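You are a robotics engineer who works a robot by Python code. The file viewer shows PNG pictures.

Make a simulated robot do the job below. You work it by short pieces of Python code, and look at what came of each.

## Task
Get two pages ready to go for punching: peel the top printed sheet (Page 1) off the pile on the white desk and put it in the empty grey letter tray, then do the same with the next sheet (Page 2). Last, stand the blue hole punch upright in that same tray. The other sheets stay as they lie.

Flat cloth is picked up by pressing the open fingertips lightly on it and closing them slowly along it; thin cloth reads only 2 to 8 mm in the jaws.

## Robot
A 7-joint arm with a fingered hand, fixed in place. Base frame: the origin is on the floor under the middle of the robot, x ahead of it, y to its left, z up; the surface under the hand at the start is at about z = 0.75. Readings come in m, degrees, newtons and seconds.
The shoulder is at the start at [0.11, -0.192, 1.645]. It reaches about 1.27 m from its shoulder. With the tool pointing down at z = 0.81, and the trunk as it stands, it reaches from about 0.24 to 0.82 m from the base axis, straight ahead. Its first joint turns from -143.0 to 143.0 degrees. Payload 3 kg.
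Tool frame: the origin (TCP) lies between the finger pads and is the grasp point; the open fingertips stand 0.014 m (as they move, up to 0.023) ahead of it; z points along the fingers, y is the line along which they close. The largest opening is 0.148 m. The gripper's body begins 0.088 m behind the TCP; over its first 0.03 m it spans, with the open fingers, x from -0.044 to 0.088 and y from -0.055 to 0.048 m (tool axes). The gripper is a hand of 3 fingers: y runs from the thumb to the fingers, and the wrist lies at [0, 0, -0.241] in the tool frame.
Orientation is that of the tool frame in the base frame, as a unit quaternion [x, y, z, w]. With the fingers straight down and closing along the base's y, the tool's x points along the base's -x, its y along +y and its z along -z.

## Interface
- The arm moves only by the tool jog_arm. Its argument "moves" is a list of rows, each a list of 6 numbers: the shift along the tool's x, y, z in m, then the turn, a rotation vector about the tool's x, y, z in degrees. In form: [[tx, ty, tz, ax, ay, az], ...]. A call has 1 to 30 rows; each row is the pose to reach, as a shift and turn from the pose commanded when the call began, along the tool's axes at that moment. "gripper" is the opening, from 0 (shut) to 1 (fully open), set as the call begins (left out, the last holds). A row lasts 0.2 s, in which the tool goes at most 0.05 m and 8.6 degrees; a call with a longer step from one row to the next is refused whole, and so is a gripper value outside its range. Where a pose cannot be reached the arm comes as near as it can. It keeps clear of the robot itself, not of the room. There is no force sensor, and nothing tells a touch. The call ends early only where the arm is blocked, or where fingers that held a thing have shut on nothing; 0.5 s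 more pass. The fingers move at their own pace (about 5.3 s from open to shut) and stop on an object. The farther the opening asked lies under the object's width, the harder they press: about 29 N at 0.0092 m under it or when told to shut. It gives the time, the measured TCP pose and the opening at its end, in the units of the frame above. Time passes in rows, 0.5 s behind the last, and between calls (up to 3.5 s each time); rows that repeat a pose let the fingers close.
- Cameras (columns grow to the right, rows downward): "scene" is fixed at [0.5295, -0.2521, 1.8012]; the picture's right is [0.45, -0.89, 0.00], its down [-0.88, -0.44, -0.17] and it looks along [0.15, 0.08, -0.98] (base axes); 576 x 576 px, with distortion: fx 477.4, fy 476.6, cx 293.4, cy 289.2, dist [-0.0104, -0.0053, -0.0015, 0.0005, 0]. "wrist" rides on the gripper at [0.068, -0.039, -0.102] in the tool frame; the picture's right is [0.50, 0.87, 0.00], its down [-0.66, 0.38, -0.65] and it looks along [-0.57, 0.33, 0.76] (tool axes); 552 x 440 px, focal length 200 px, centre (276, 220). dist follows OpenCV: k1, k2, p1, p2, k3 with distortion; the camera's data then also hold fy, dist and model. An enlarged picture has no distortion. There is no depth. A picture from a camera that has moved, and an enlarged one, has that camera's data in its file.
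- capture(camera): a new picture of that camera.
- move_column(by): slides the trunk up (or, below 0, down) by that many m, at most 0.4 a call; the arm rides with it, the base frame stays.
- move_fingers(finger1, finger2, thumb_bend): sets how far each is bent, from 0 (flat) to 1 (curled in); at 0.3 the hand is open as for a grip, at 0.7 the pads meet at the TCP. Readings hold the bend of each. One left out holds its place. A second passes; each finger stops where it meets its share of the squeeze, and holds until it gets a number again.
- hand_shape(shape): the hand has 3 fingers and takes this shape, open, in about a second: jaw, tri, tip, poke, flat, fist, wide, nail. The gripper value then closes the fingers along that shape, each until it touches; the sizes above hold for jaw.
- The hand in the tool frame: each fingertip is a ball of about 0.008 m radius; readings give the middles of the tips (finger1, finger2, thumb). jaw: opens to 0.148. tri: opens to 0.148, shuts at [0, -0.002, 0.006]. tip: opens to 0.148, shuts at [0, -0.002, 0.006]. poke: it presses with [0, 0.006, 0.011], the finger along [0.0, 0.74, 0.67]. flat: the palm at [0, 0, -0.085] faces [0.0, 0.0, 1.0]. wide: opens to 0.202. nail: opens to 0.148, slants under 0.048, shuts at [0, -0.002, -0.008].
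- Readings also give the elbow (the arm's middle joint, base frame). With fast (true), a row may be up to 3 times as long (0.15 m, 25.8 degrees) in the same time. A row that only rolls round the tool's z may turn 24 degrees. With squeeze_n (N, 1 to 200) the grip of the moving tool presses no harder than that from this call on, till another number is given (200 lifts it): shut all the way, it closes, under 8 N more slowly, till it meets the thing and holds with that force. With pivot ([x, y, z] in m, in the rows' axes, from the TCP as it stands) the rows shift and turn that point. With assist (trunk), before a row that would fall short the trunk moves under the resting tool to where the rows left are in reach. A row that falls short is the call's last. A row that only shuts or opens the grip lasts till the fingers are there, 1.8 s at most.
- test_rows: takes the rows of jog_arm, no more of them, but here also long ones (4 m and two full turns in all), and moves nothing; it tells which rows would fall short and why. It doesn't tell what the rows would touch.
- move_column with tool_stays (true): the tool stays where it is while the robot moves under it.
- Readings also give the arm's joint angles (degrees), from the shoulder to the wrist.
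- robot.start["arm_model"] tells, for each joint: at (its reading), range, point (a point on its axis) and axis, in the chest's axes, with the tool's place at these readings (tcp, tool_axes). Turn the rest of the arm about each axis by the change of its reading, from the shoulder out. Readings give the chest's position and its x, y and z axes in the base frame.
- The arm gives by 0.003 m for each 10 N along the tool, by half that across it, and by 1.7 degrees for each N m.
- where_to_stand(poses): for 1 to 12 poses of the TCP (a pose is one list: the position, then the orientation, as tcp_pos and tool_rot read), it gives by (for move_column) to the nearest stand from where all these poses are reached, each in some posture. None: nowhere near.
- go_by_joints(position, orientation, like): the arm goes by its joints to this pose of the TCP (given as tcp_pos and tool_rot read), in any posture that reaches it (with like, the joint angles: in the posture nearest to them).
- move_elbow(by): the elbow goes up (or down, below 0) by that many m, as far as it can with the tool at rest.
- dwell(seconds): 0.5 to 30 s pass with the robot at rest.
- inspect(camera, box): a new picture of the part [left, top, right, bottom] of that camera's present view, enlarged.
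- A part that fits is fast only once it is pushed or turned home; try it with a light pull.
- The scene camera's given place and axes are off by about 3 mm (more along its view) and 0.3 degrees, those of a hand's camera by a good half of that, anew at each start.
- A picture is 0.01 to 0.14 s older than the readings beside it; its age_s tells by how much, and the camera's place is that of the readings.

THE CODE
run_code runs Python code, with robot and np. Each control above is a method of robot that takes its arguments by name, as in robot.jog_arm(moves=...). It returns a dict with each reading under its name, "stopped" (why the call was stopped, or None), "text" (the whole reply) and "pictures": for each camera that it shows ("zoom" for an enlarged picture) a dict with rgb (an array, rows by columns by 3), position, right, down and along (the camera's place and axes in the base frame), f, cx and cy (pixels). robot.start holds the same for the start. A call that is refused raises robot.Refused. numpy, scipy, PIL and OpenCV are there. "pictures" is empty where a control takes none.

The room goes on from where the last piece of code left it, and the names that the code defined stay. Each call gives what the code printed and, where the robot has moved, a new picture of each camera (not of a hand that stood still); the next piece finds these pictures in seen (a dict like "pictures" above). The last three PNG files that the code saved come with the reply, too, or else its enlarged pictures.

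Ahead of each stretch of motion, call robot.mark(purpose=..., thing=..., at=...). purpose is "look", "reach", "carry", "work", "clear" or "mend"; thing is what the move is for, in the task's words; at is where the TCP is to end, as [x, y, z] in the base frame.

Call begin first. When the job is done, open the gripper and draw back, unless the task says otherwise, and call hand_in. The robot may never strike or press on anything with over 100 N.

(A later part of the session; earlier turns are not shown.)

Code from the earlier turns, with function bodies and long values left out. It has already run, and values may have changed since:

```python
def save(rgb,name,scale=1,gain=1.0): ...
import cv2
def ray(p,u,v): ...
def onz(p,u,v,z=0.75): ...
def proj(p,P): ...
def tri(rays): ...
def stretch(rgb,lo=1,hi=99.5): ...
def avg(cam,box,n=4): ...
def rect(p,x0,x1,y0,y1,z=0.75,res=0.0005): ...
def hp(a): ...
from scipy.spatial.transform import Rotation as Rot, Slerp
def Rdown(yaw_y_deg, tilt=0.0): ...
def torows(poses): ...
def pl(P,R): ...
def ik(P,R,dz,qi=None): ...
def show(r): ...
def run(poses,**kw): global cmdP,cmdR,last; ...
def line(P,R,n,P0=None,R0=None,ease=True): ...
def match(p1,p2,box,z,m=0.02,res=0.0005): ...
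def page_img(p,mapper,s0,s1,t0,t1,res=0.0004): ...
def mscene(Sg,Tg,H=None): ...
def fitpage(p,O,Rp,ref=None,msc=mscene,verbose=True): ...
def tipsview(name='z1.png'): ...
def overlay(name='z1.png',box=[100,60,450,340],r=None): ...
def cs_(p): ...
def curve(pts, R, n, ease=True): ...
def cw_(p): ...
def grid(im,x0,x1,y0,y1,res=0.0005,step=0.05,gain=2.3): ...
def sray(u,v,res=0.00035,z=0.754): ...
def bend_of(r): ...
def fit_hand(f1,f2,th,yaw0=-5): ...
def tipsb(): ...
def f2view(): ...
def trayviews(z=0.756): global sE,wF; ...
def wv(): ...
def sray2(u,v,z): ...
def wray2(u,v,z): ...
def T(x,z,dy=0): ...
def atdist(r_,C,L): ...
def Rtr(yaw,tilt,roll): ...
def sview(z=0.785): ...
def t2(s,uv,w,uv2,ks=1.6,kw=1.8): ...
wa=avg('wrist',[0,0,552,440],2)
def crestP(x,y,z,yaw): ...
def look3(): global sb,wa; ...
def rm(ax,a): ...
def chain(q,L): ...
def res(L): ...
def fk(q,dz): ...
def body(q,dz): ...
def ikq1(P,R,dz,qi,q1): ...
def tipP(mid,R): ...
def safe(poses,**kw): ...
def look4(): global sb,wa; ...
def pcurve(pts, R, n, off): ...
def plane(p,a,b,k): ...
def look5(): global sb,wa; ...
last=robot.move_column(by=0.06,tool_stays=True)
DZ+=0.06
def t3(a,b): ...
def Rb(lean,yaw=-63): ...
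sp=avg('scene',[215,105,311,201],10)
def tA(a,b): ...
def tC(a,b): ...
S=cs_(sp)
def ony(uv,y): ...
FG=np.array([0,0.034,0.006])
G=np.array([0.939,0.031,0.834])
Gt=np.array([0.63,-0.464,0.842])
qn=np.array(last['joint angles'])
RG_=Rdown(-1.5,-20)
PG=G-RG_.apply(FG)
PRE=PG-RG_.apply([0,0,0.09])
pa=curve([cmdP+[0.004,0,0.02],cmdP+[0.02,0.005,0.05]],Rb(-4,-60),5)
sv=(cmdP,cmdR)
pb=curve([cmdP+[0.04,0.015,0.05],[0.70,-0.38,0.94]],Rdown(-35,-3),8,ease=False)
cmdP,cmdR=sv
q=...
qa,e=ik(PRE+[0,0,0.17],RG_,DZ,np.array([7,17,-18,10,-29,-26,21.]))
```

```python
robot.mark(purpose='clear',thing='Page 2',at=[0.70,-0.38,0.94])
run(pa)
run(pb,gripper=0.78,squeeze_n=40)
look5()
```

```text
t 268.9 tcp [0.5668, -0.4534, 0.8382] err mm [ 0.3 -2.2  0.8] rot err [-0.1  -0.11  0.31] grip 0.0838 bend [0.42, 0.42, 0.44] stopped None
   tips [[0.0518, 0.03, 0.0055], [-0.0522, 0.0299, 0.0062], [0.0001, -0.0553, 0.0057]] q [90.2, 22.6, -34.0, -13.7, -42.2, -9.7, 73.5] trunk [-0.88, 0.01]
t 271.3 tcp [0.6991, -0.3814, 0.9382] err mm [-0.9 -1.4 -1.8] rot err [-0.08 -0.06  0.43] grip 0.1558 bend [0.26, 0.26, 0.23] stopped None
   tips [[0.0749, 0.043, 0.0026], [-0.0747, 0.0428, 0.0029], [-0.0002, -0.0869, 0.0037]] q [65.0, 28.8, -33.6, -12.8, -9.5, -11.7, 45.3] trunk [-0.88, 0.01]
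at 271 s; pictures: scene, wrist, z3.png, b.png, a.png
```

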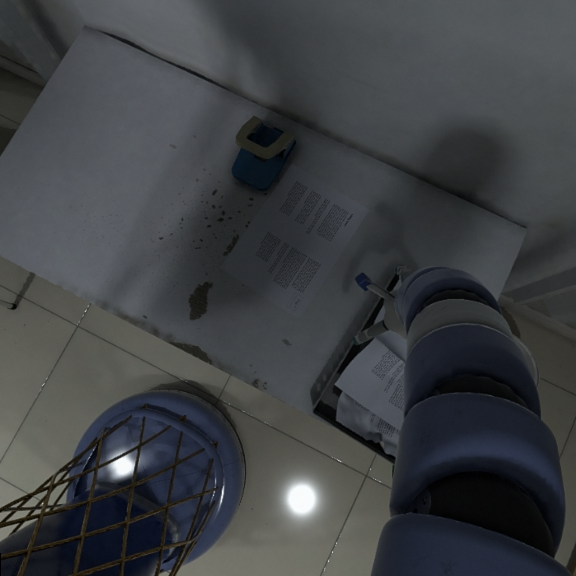

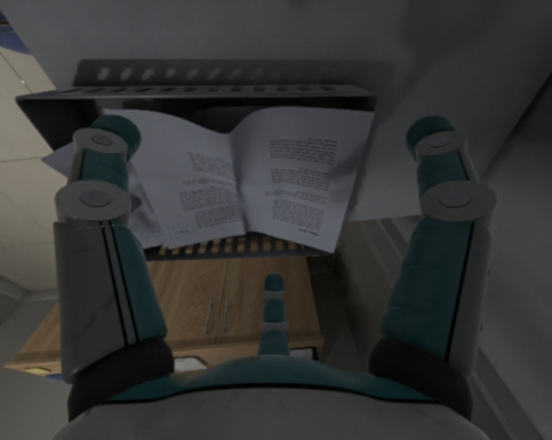

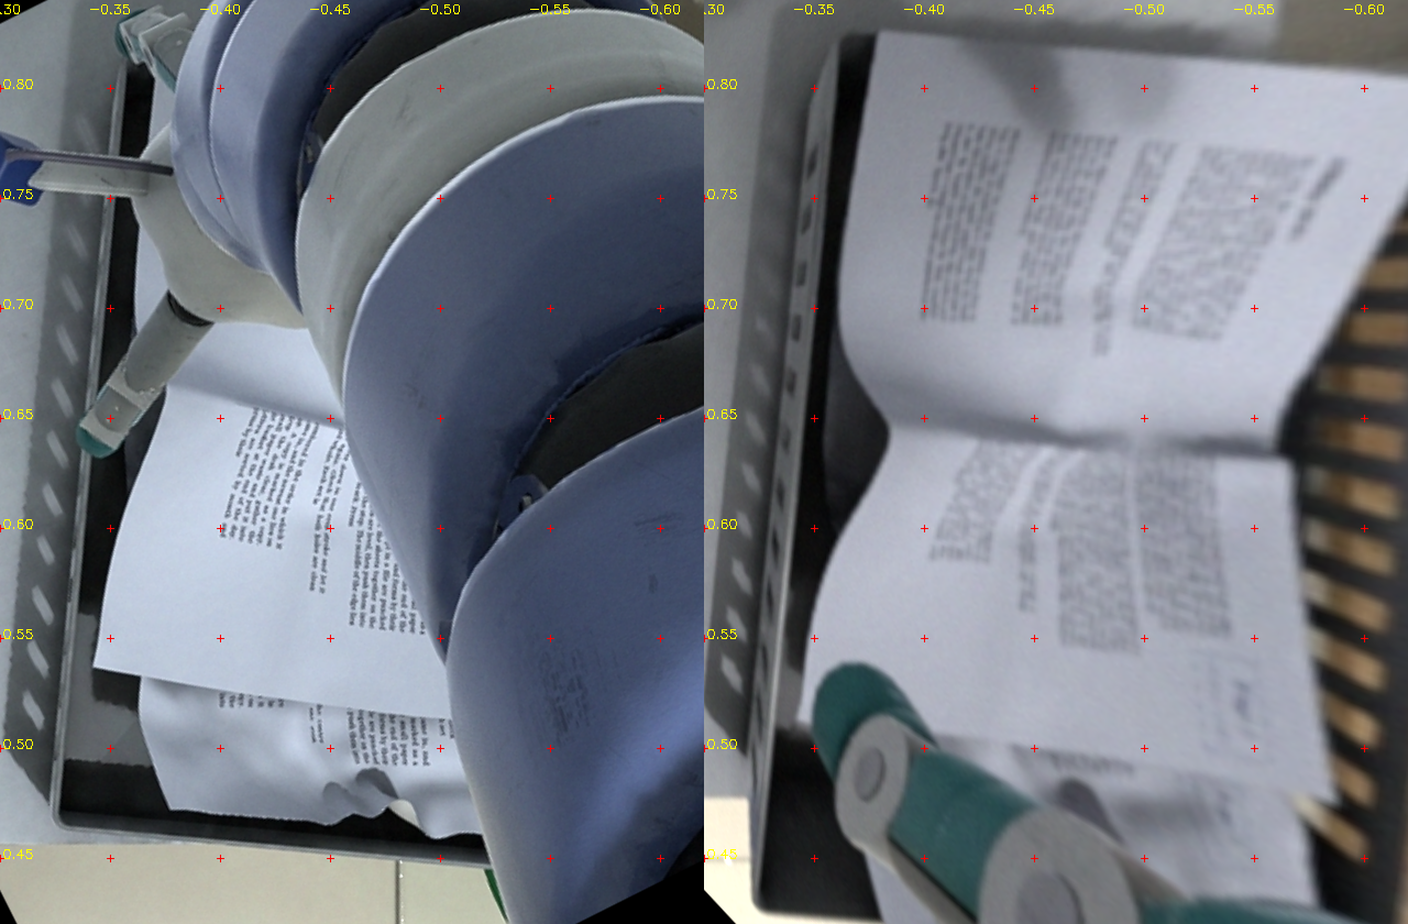

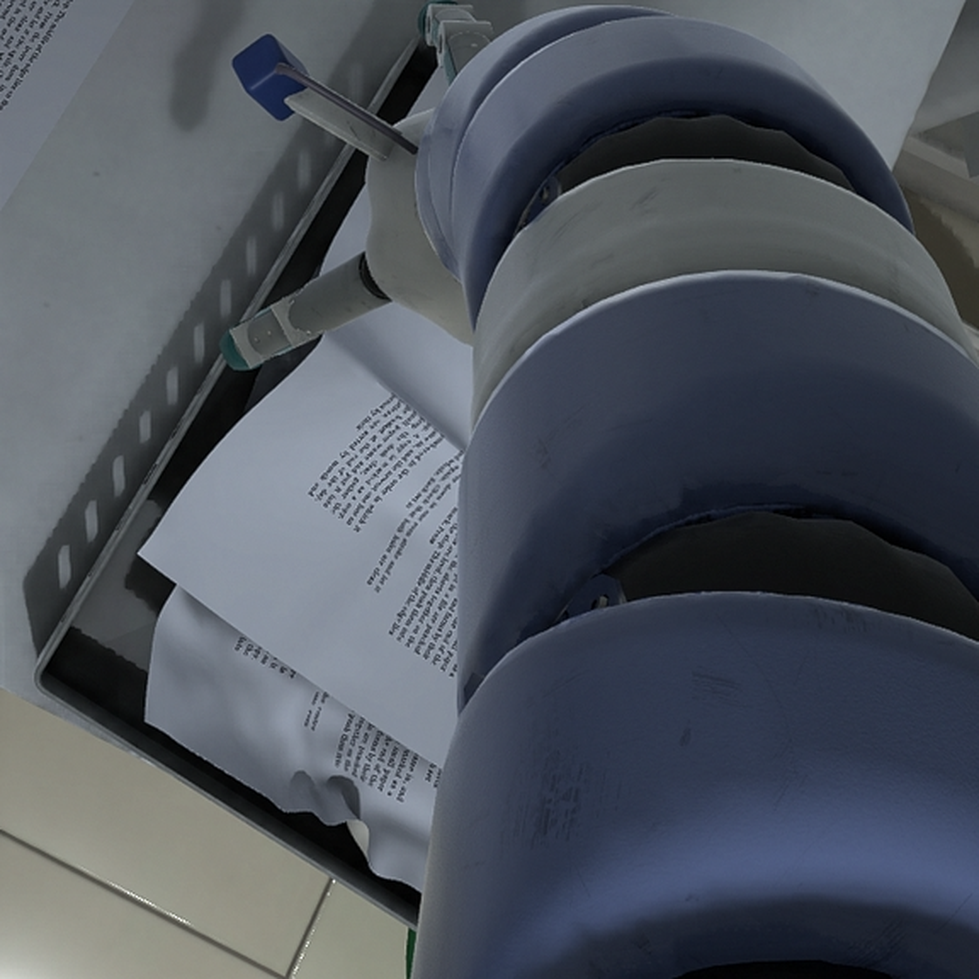

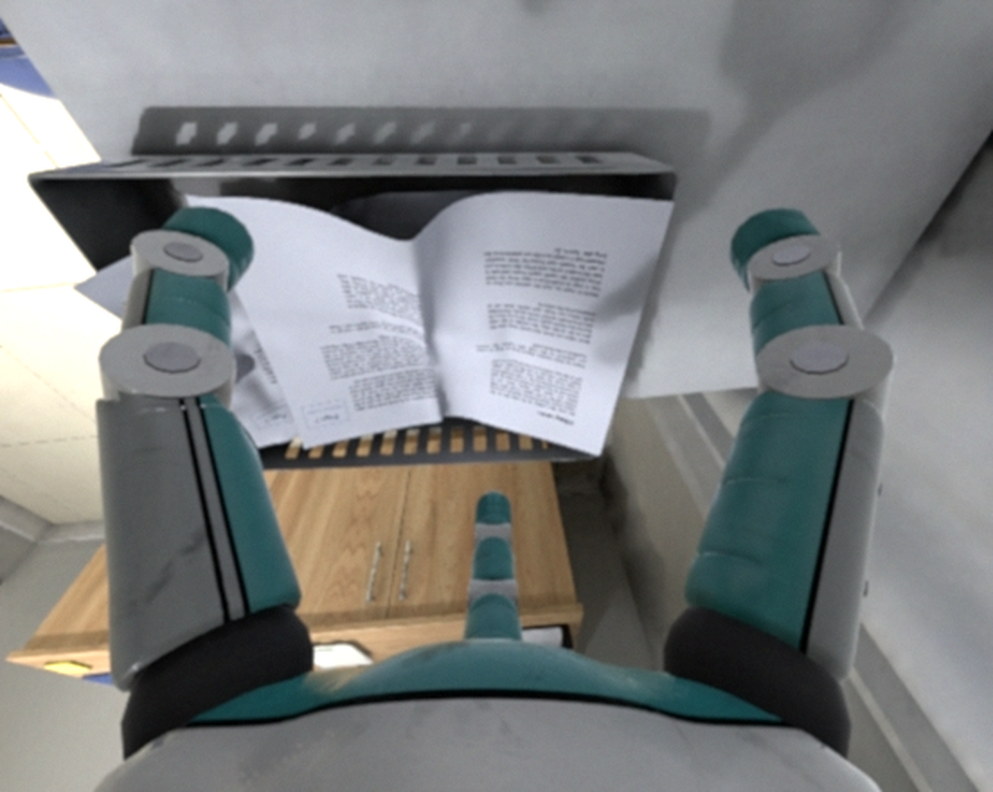

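```python
wTray=wa
robot.mark(purpose='reach',thing='blue hole punch',at=PG.tolist())
P=PRE+[0,0,0.17]
last=robot.go_by_joints(position=P.tolist(),orientation=RG_.as_quat().tolist(),like=qa.tolist());cmdP,cmdR=P,RG_;show(last)
tl=last['trunk travel left (down, up)'];DZ=0.127-tl[1];print(DZ)
if np.linalg.norm(np.array(last['tcp_pos'])-P)<0.008:
    last=robot.move_column(by=-0.17);DZ-=0.17;cmdP=cmdP+[0,0,-0.17];show(last)
print(tipsb())
wa=avg('wrist',[0,0,552,440],4);save(wa['rgb'],'a.png',2,2.8)
sb=avg('scene',[305,265,515,475],3);save(sb['rgb'],'b.png',1.7,1.7)
```

```text
t 276.3 tcp [0.8742, 0.0339, 1.0824] err mm [-0.   1.2 -0.2] rot err [-0.12  0.34  0.04] grip 0.1558 bend [0.26, 0.26, 0.23] stopped None
   tips [[0.0749, 0.043, 0.0026], [-0.0747, 0.0428, 0.0029], [-0.0002, -0.0869, 0.0037]] q [5.2, 13.9, -20.0, 15.4, -35.3, -29.5, 14.4] trunk [-0.88, 0.01]
0.117
t 278.7 tcp [0.874, 0.034, 0.9143] err mm [-0.2  1.3  1.7] rot err [-0.12  0.18  0.01] grip 0.1558 bend [0.26, 0.26, 0.23] stopped None
   tips [[0.0749, 0.043, 0.0026], [-0.0747, 0.0428, 0.0029], [-0.0002, -0.0869, 0.0037]] q [6.2, 13.9, -20.9, 15.3, -36.6, -29.6, 14.2] trunk [-0.71, 0.18]
[[ 0.9172  0.1078  0.9269]
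 [ 0.9133 -0.0418  0.9261]
 [ 0.7937  0.0359  0.8809]]
at 279 s; pictures: scene, wrist, a.png, b.png
```

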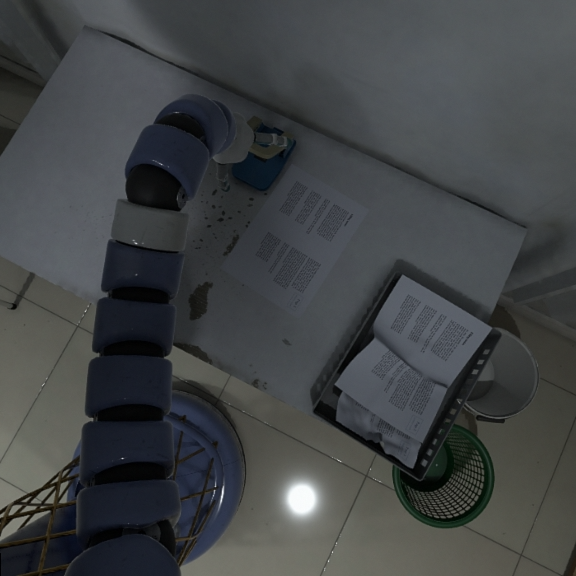

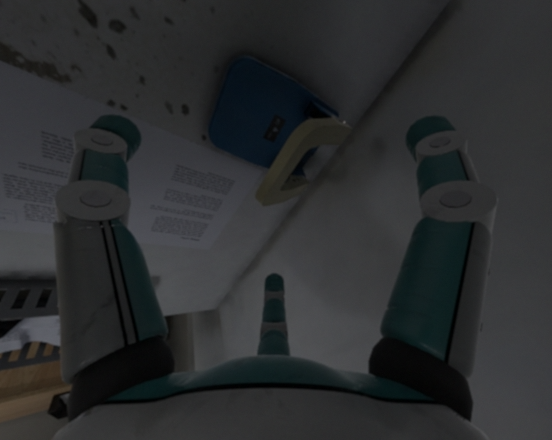

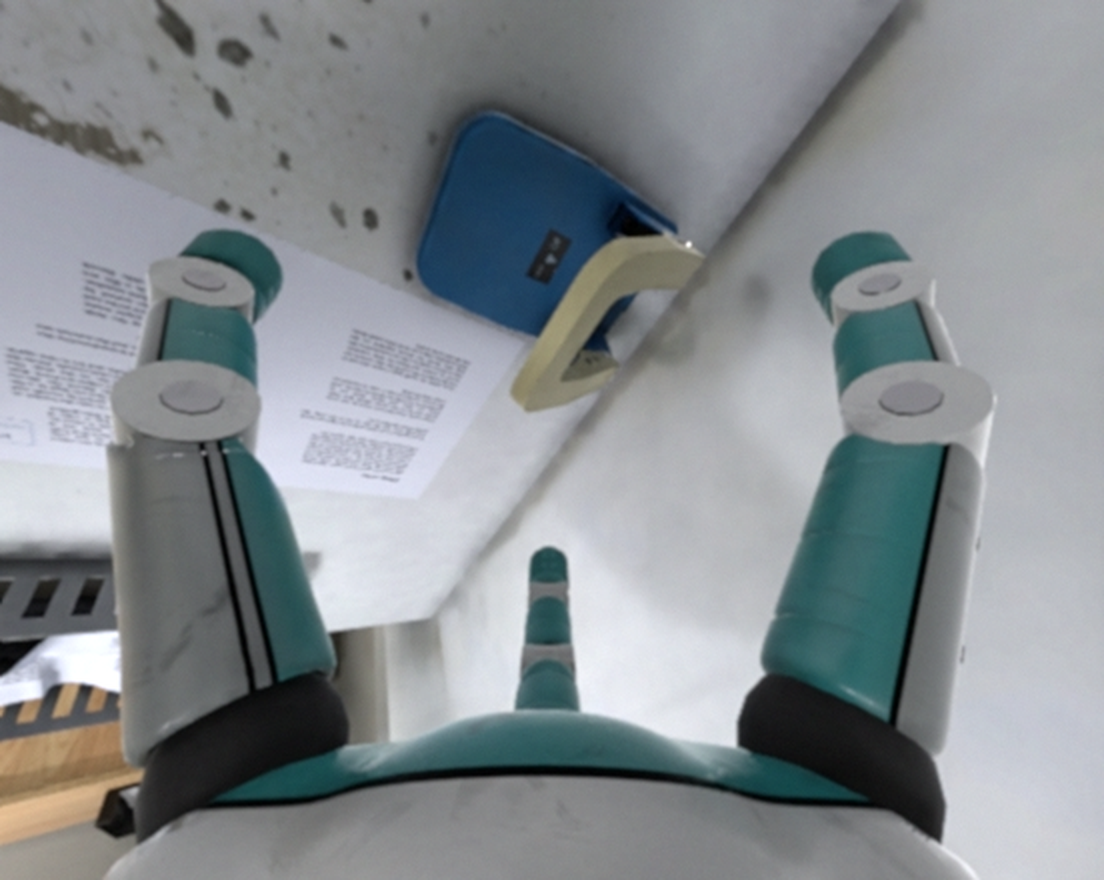

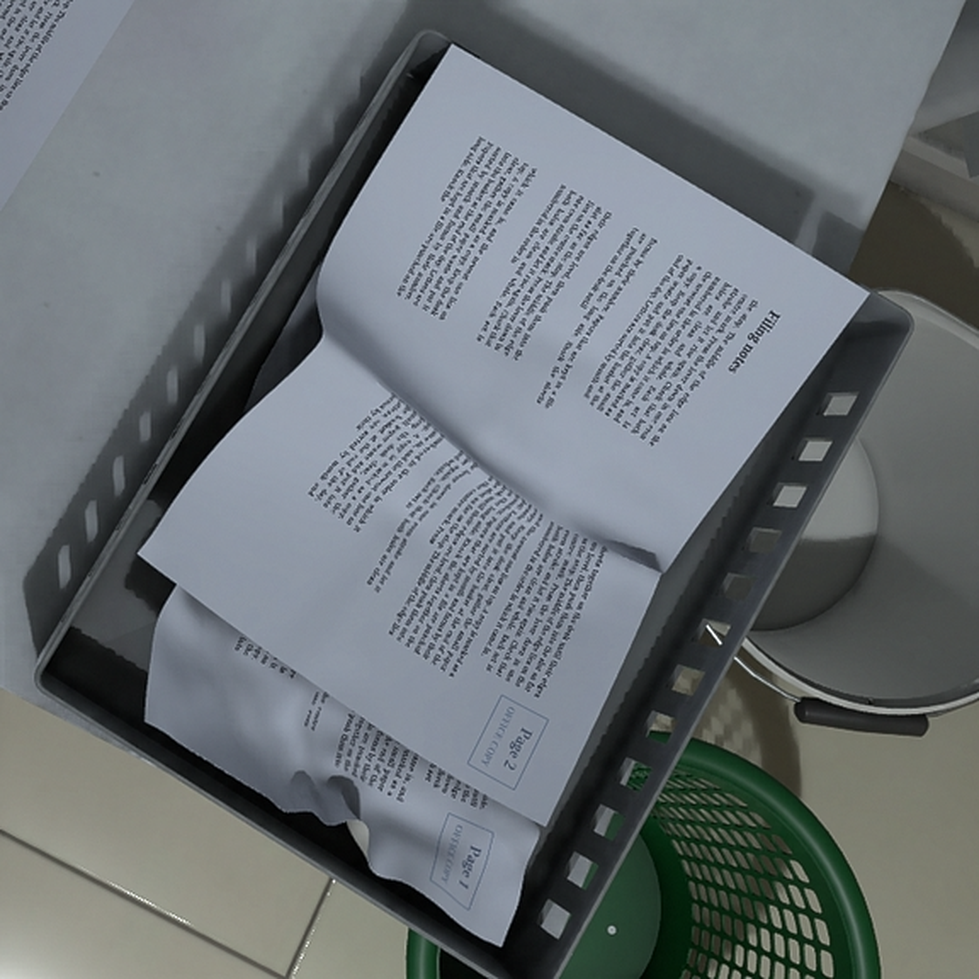

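```python
sTray=sb
wp=avg('wrist',[225,85,375,205],12);save(wp['rgb'],'a.png',2,3.0)
W=cw_(wp)
for n_,P in [('R bend',(0.937,-0.02,0.844)),('L bend',(0.941,0.081,0.843)),('L far',(0.988,0.079,0.808)),('label NL',(0.917,0.048,0.765)),('label NR',(0.916,0.017,0.765)),('bar L',(0.892,0.06,0.867)),('bar R',(0.892,0.003,0.867))]: print(n_,(proj(W,P)*2).round())
def t4(a,b): return t2(sTray,a,wTray,b,1.7,1.8)
print('P2 FL',t4((452,44),(672,201)),'\nP2 FR',t4((869,294),(599,455)),'\nP2 NL',t4((138,553),(186,195)),'\nP2 NR',t4((545,826),(305,447)),'\nP1 NL',t4((145,722),(73,288)),'\ncrease L',t4((323,335),(410,240)),'\ncrease R',t4((660,572),(443,420)))
```

```text
R bend [412. 889.]
L bend [847. 306.]
L far [924. 326.]
label NL [364. 214.]
label NR [272. 389.]
bar L [513. 428.]
bar R [267. 834.]
P2 FL (array([ 0.805, -0.367,  0.816]), array([0.0006, 0.0006])) 
P2 FR (array([ 0.781, -0.575,  0.831]), array([0., 0.])) 
P2 NL (array([ 0.537, -0.338,  0.808]), array([0.0013, 0.0013])) 
P2 NR (array([ 0.511, -0.544,  0.814]), array([0.001, 0.001])) 
P1 NL (array([ 0.475, -0.368,  0.844]), array([0.0012, 0.0012])) 
crease L (array([ 0.657, -0.369,  0.827]), array([0.001, 0.001])) 
crease R (array([ 0.635, -0.555,  0.785]), array([0.0002, 0.0002]))
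at 279 s; pictures: a.png
```

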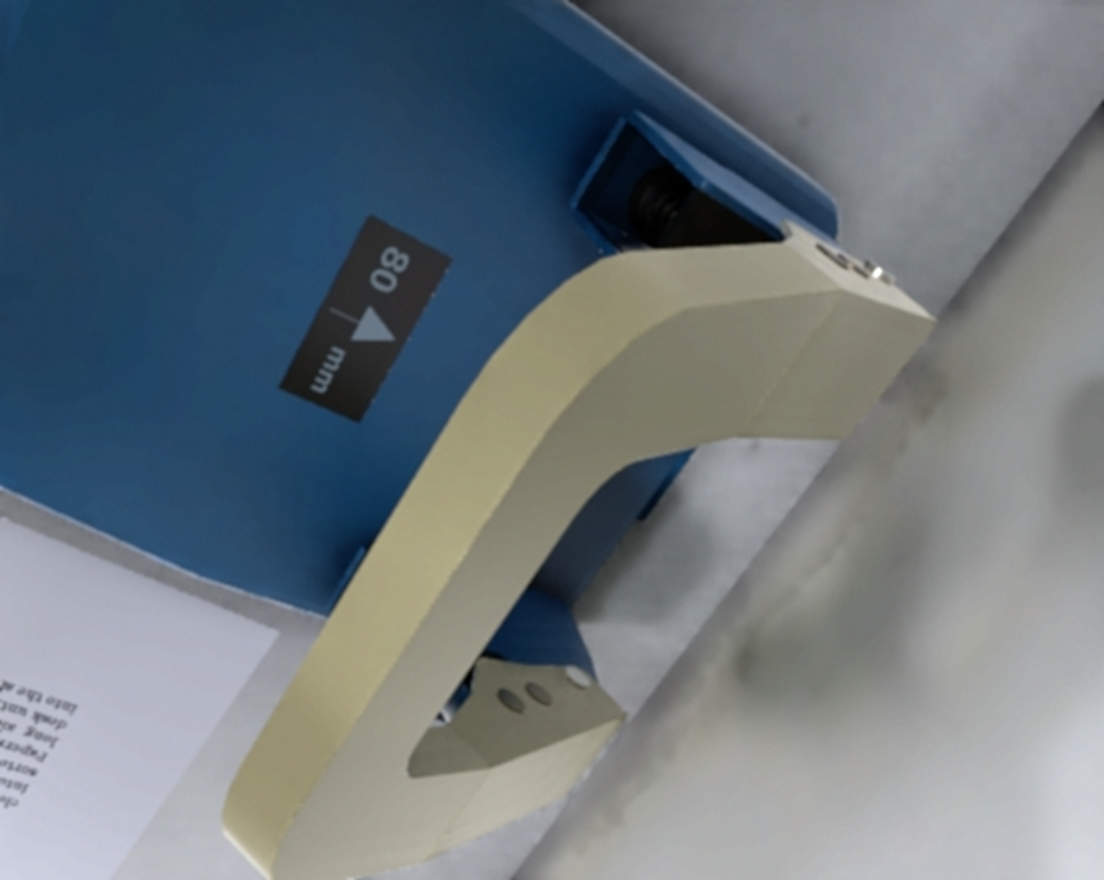

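```python
def tW(a,b): return t2(sp,a,wp,b,1.8,2.0)
print('L bend outer',tW((297,226),(841,290)))
print('L bend inner',tW((387,272),(742,435)))
print('L far outer',tW((422,114),(936,320)))
print('L far inner',tW((509,159),(840,440)))
print('R bend inner',tW((649,401),(490,767)))
print('R bend outer',tW((735,445),(424,862)))
print('R far inner',tW((758,283),(625,716)))
print('label NL',tW((414,562),(371,213)),'NR',tW((542,626),(278,387)))
for uv in [(792,236),(782,224),(700,308),(628,252),(830,257),(706,187)]:
    o,d=ray(W,uv[0]/2,uv[1]/2);print(uv,(o+d*(0.0805-o[1])/d[1]).round(3))
```

```text
L bend outer (array([0.942, 0.082, 0.839]), array([0.0001, 0.0001]))
L bend inner (array([0.942, 0.061, 0.839]), array([0.0007, 0.0007]))
L far outer (array([0.99 , 0.081, 0.808]), array([0.0002, 0.0002]))
L far inner (array([0.988, 0.059, 0.809]), array([0.0004, 0.0004]))
R bend inner (array([0.941, 0.001, 0.838]), array([0.0002, 0.0002]))
R bend outer (array([ 0.94 , -0.018,  0.839]), array([0.0004, 0.0004]))
R far inner (array([0.987, 0.001, 0.808]), array([0.0003, 0.0003]))
label NL (array([0.917, 0.049, 0.766]), array([0.0004, 0.0004])) NR (array([0.917, 0.018, 0.765]), array([0.0002, 0.0002]))
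(792, 236) [0.955 0.08  0.81 ]
(782, 224) [0.956 0.08  0.804]
(700, 308) [0.892 0.08  0.881]
(628, 252) [0.887 0.08  0.875]
(830, 257) [0.964 0.08  0.808]
(706, 187) [0.936 0.08  0.812]
at 279 s; pictures: none, as the robot has not moved
```

```python
G=np.array([0.9415,0.031,0.8295]);RG_=Rdown(-1.2,-20);PG=G-RG_.apply(FG)
robot.mark(purpose='reach',thing='blue hole punch',at=PG.tolist())
if safe(line(PG,RG_,8)):
    print(tipsb(),np.array(last['tcp_pos'])+Rot.from_quat(last['tool_rot']).apply([[0.0585,0.0338,0.006],[-0.0585,0.0338,0.006]]))
    wa=avg('wrist',[0,0,552,440],4);save(wa['rgb'],'a.png',2,2.8)
    for P in np.array(last['tcp_pos'])+Rot.from_quat(last['tool_rot']).apply([[0.0505,0.0338,0.006]]): print(proj(wa,P)*2)
```

```text
t 280.8 tcp [0.9073, 0.0333, 0.8227] err mm [-0.2  1.6 -0.8] rot err [-0.12  0.05  0.46] grip 0.1558 bend [0.26, 0.26, 0.23] stopped None
   tips [[0.0749, 0.043, 0.0026], [-0.0747, 0.0428, 0.0029], [-0.0002, -0.0869, 0.0037]] q [7.0, 17.8, -16.6, 6.7, -27.7, -22.3, 25.8] trunk [-0.705, 0.185]
[[ 0.9507  0.107   0.8353]
 [ 0.9464 -0.0426  0.8344]
 [ 0.827   0.0355  0.7893]] [[ 0.9427  0.0908  0.8289]
 [ 0.9394 -0.0261  0.8285]]
[743.2203 326.4304]
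at 281 s; pictures: scene, wrist, a.png
```

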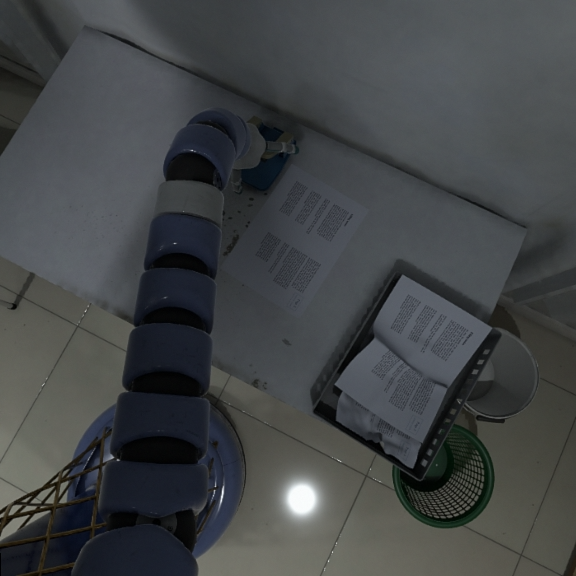

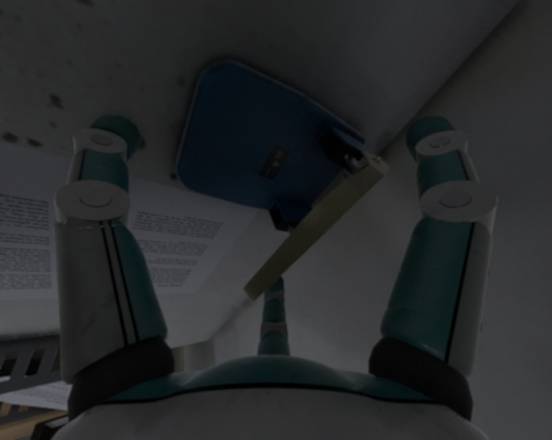

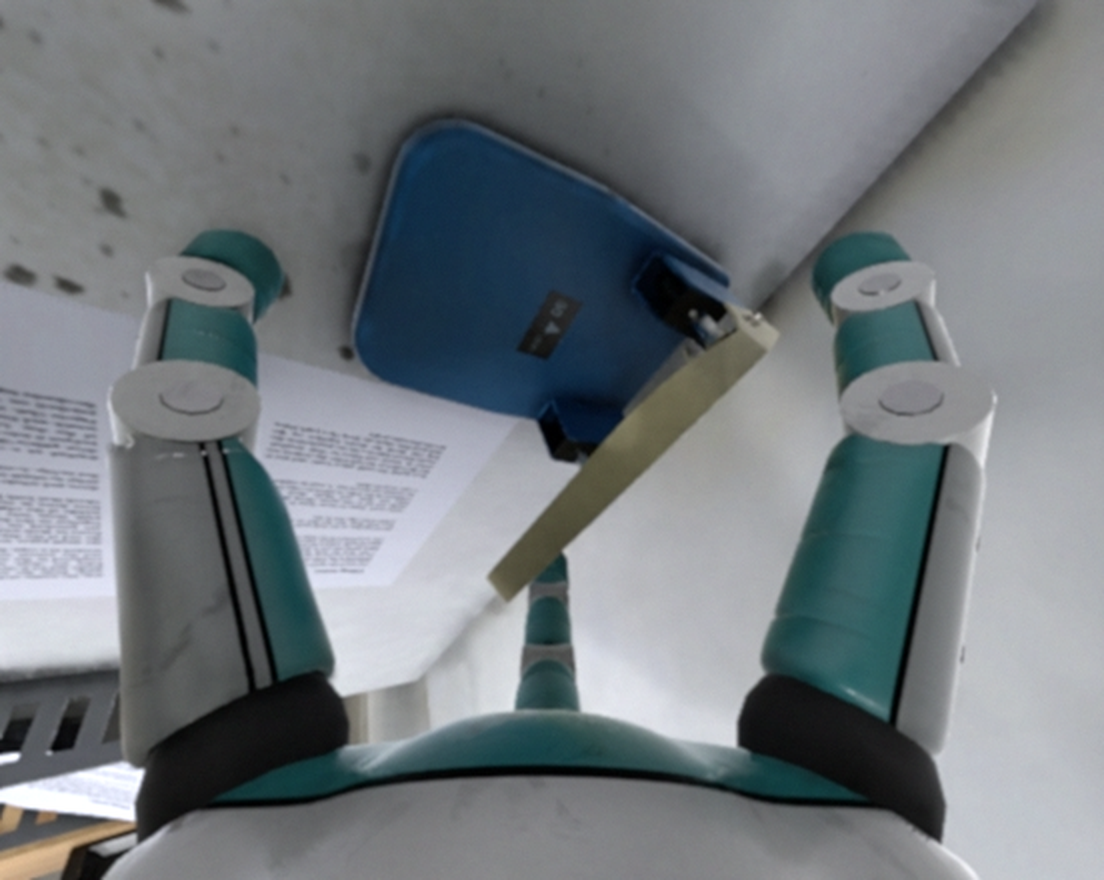

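```python
wp=avg('wrist',[335,115,435,195],12)
im=np.clip(cv2.resize(wp['rgb'],None,fx=2,fy=2)*3,0,255).astype(np.uint8)
Tt=np.array(last['tcp_pos']);Rt=Rot.from_quat(last['tool_rot'])
c0=Tt+Rt.apply([0.0495,0.0338,0.006])
for d,col in [((0,0,0),(255,0,0)),((0.004,0,0.002),(0,255,0)),((0.008,0,0),(0,120,255))]:
    u,v=proj(wp,c0+d)*2;cv2.circle(im,(int(u),int(v)),5,col,-1)
save(im,'a.png')
```

```text
at 281 s; pictures: a.png
```

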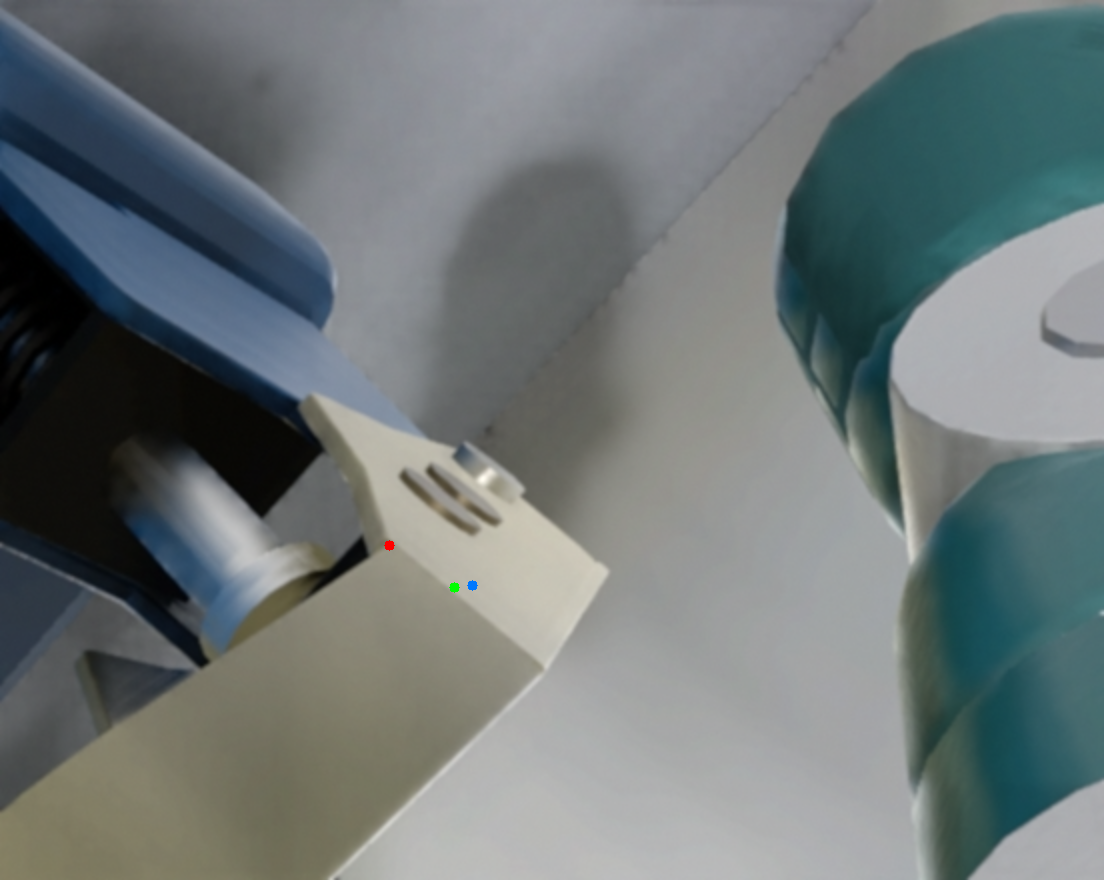

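```python
PG=PG+[0.004,-0.001,0.0025]
run(line(PG,RG_,1))
last=robot.move_fingers(finger1=0.52,finger2=0.52);show(last);print(tipsb())
print(last['text'])
wa=avg('wrist',[0,0,552,440],4);save(wa['rgb'],'a.png',2,2.8)
p=avg('scene',[215,105,311,201],6);save(p['rgb'],'b.png',1.6,2.2)
```

```text
t 281.4 tcp [0.9105, 0.0325, 0.8255] err mm [-1.   1.8 -0.5] rot err [-0.03 -0.15  0.17] grip 0.1558 bend [0.26, 0.26, 0.23] stopped None
   tips [[0.0749, 0.043, 0.0026], [-0.0747, 0.0428, 0.0029], [-0.0002, -0.0869, 0.0037]] q [7.0, 18.2, -16.4, 6.3, -27.2, -22.1, 26.1] trunk [-0.705, 0.185]
t 282.6 tcp [0.9117, 0.0307, 0.8259] err mm [ 0.2 -0.  -0.1] rot err [-0.04 -0.    0.28] grip 0.1139 bend [0.4, 0.4, 0.32] stopped None
   tips [[0.0549, 0.0295, 0.0107], [-0.0566, 0.0297, 0.0098], [-0.0002, -0.0871, 0.0039]] q [7.1, 18.1, -16.4, 6.4, -27.2, -22.1, 26.0] trunk [-0.705, 0.185]
[[ 0.9445  0.0848  0.826 ]
 [ 0.9415 -0.0267  0.8268]
 [ 0.8312  0.0326  0.7924]]
time_s: 282.6
tcp_pos: [0.9117, 0.0307, 0.8259]
tool_rot: [0.705, 0.687, 0.122, 0.124]
grip_width: 0.1139
shape: fingers
bend: [0.4, 0.4, 0.32]
fingertips: [[0.0549, 0.0295, 0.0107], [-0.0566, 0.0297, 0.0098], [-0.0002, -0.0871, 0.0039]]
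joint angles: [7.1, 18.1, -16.4, 6.4, -27.2, -22.1, 26.0]
elbow: [0.5702, -0.0553, 1.165]
trunk travel left (down, up): [-0.705, 0.185]
chest position: [0.0028, -0.0011, 1.5015]
chest axes: [[1.0, 0.0, -0.0021], [0.0, 1.0, 0.0008], [0.0021, -0.0008, 1.0]]
at 283 s; pictures: scene, wrist, a.png, b.png
```

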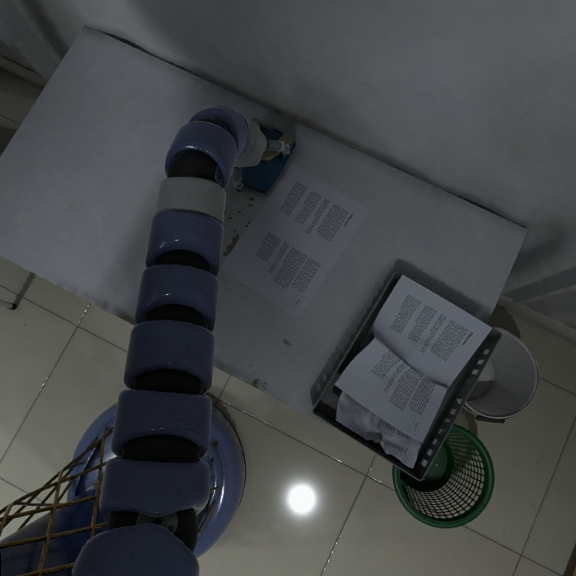

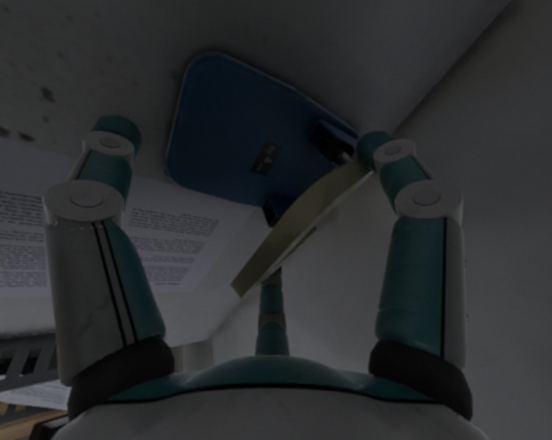

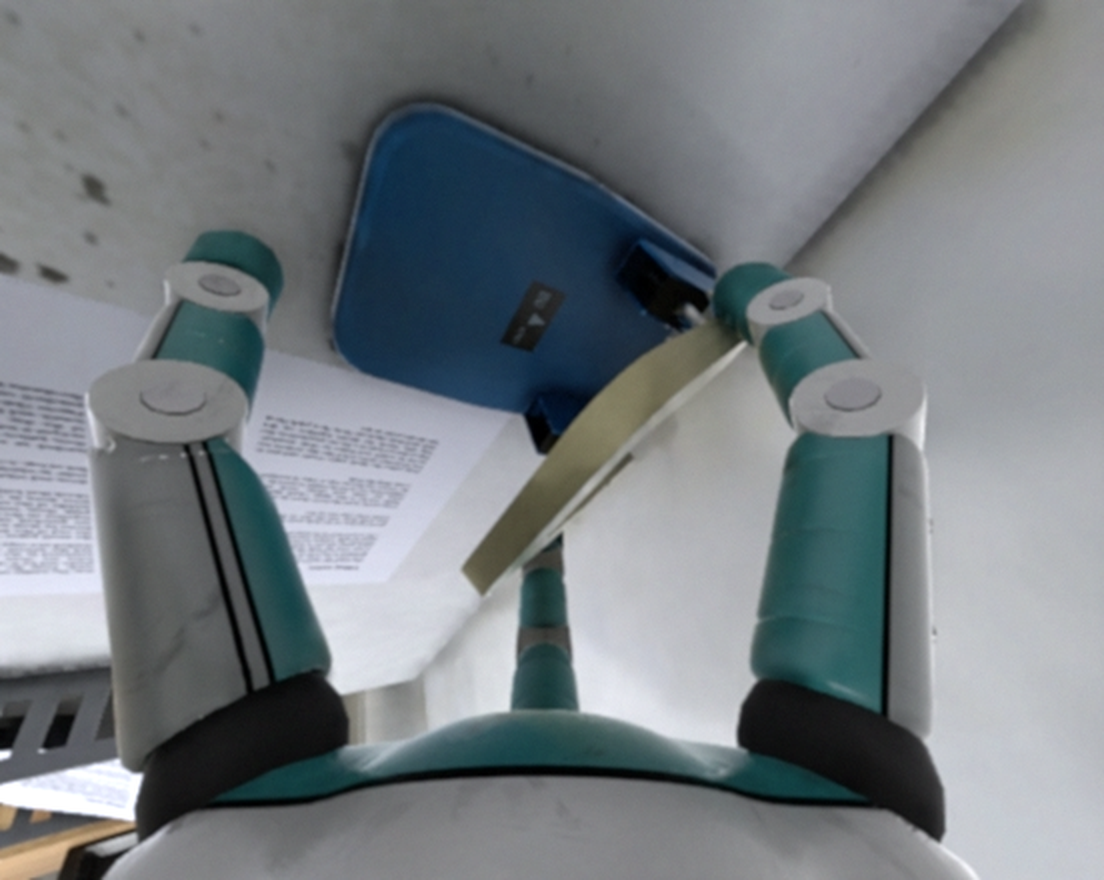

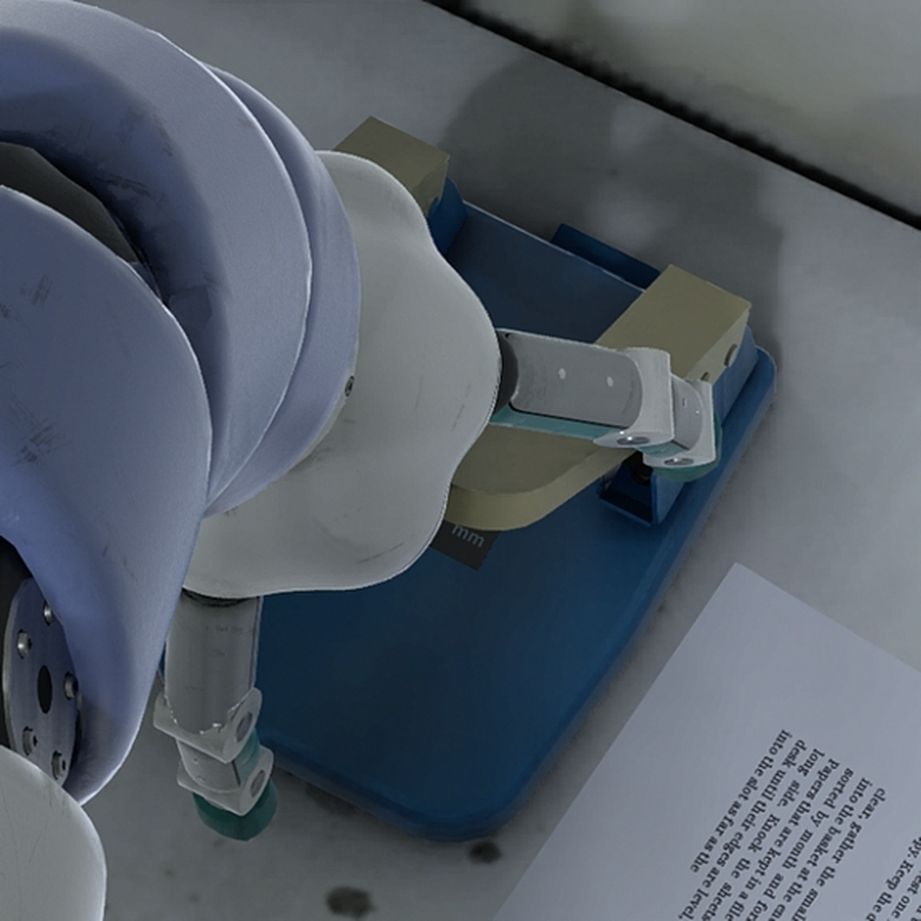

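```python
robot.mark(purpose='carry',thing='blue hole punch',at=[0.60,-0.461,0.835])
w0=avg('wrist',[140,30,420,254],4)
if safe(line(cmdP+[-0.004,0.001,0.025],cmdR,6)):
    print(tipsb())
    wa=avg('wrist',[0,0,552,440],4);save(wa['rgb'],'a.png',2,2.8)
    p=avg('scene',[215,105,311,201],6);save(p['rgb'],'b.png',1.6,2.2)
```

```text
t 284.2 tcp [0.9058, 0.0324, 0.8514] err mm [-1.7  0.7  0.4] rot err [-0.03  0.01  0.2 ] grip 0.106 bend [0.46, 0.46, 0.32] stopped None
   tips [[0.0429, 0.0261, 0.0104], [-0.0432, 0.0261, 0.0113], [-0.0002, -0.0871, 0.0039]] q [7.8, 17.0, -17.8, 8.8, -29.1, -24.3, 23.1] trunk [-0.705, 0.185]
[[ 0.9349  0.0746  0.8506]
 [ 0.9331 -0.0115  0.8497]
 [ 0.8253  0.0342  0.8179]]
at 284 s; pictures: scene, wrist, a.png, b.png
```

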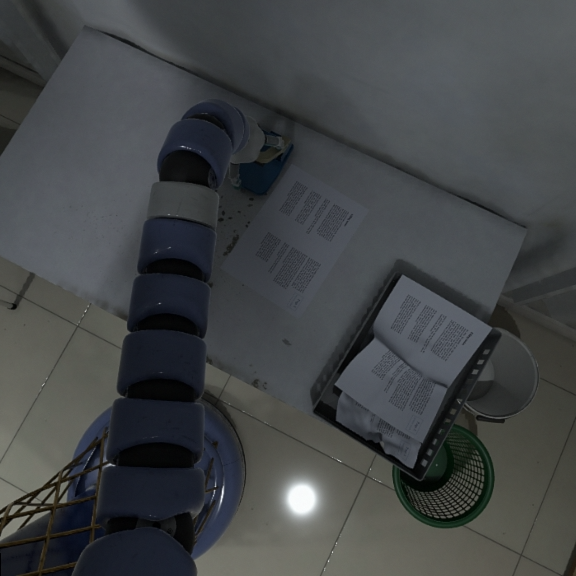

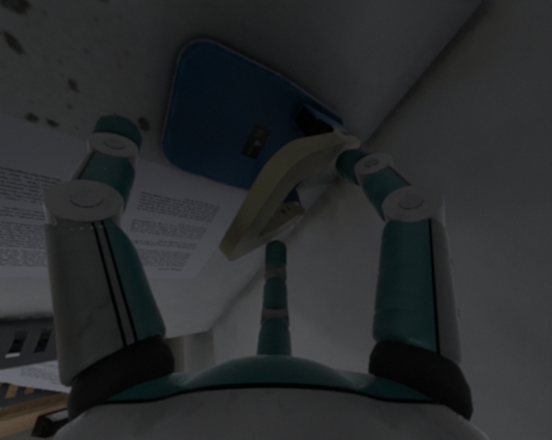

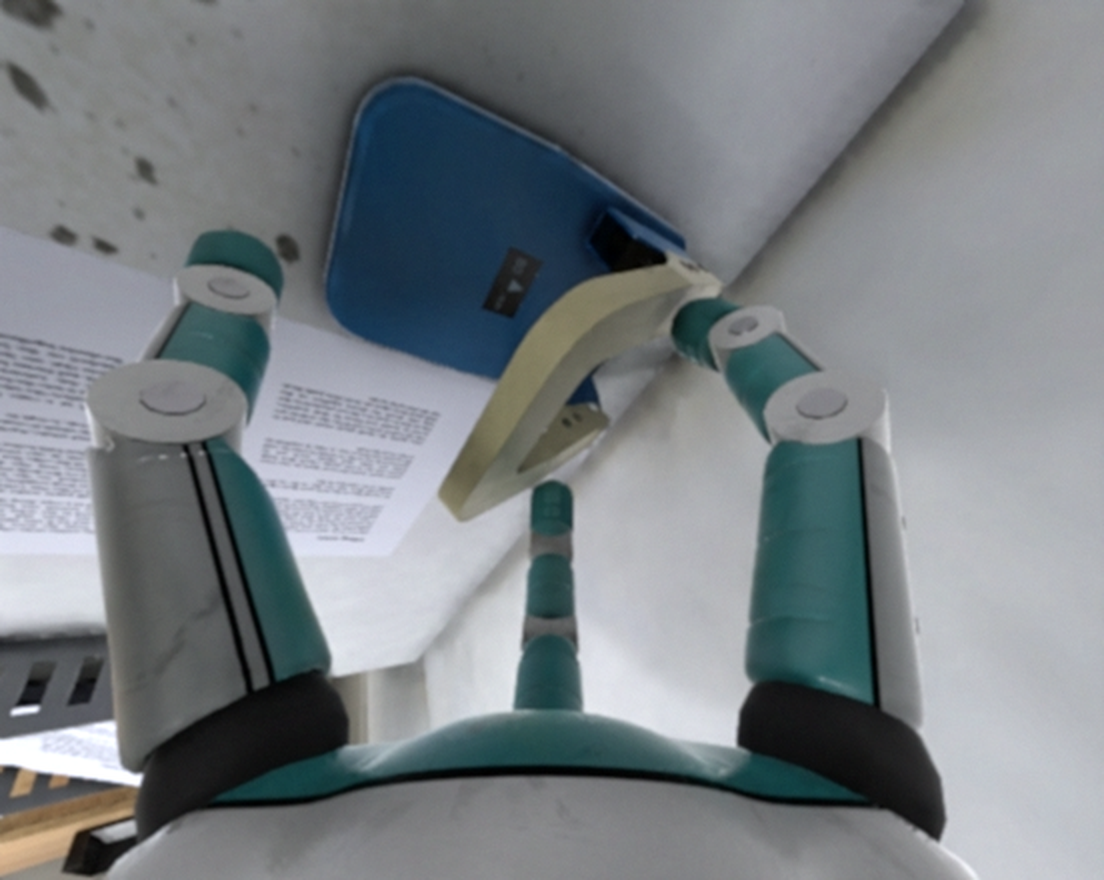

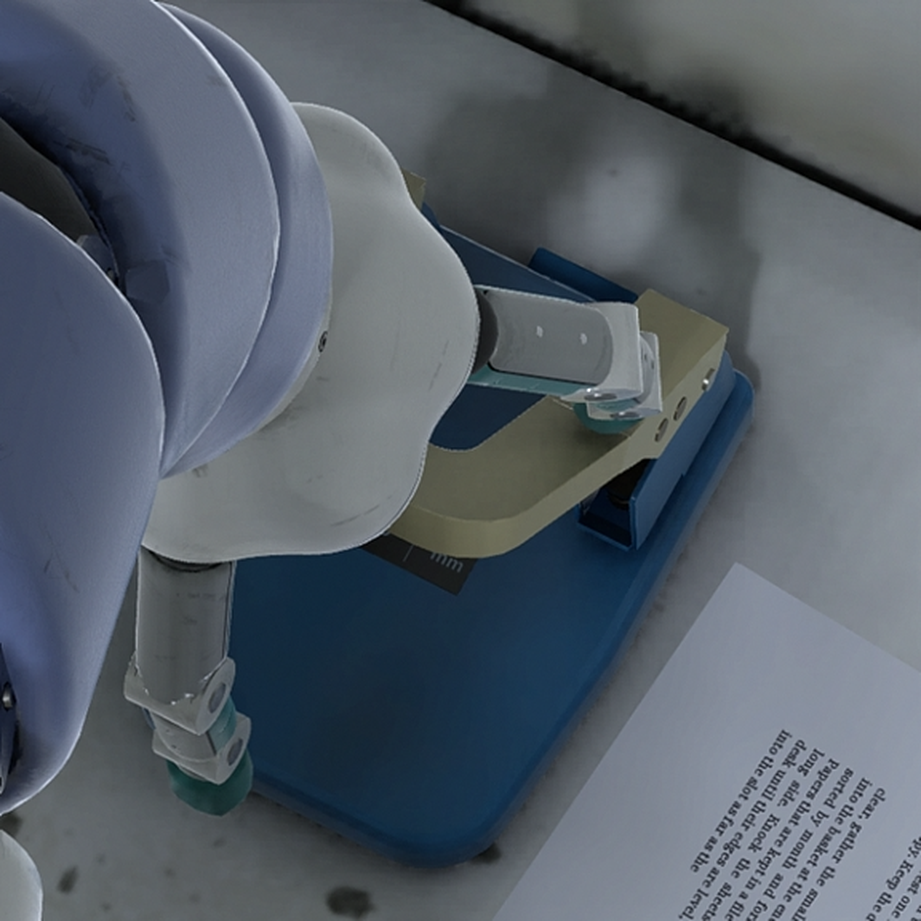

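```python
cam={'position':np.array([0.068,-0.039,-0.102+0.0028]),'right':np.array([0.5,0.866,0]),'down':np.array([-0.66,0.38,-0.65]),'along':np.array([-0.565,0.326,0.758]),'f':200.,'cx':276,'cy':220}
for n_,uv,x in [('thumb distal joint shut',(452,360),0.008),('thumb mid joint shut',(345,384),0.0095)]:
    o,d=ray(cam,uv[0]/1.8,uv[1]/1.8);print(n_,(o+d*(x-o[0])/d[0]).round(4))
sp2=avg('scene',[215,105,311,201],8);save(sp2['rgb'],'b.png',1.8,2.2)
wp=avg('wrist',[195,95,405,263],10);save(wp['rgb'],'a.png',2,3.0)
```

```text
thumb distal joint shut [ 0.008  -0.0197 -0.0112]
thumb mid joint shut [ 0.0095 -0.043  -0.0387]
at 284 s; pictures: b.png, a.png
```

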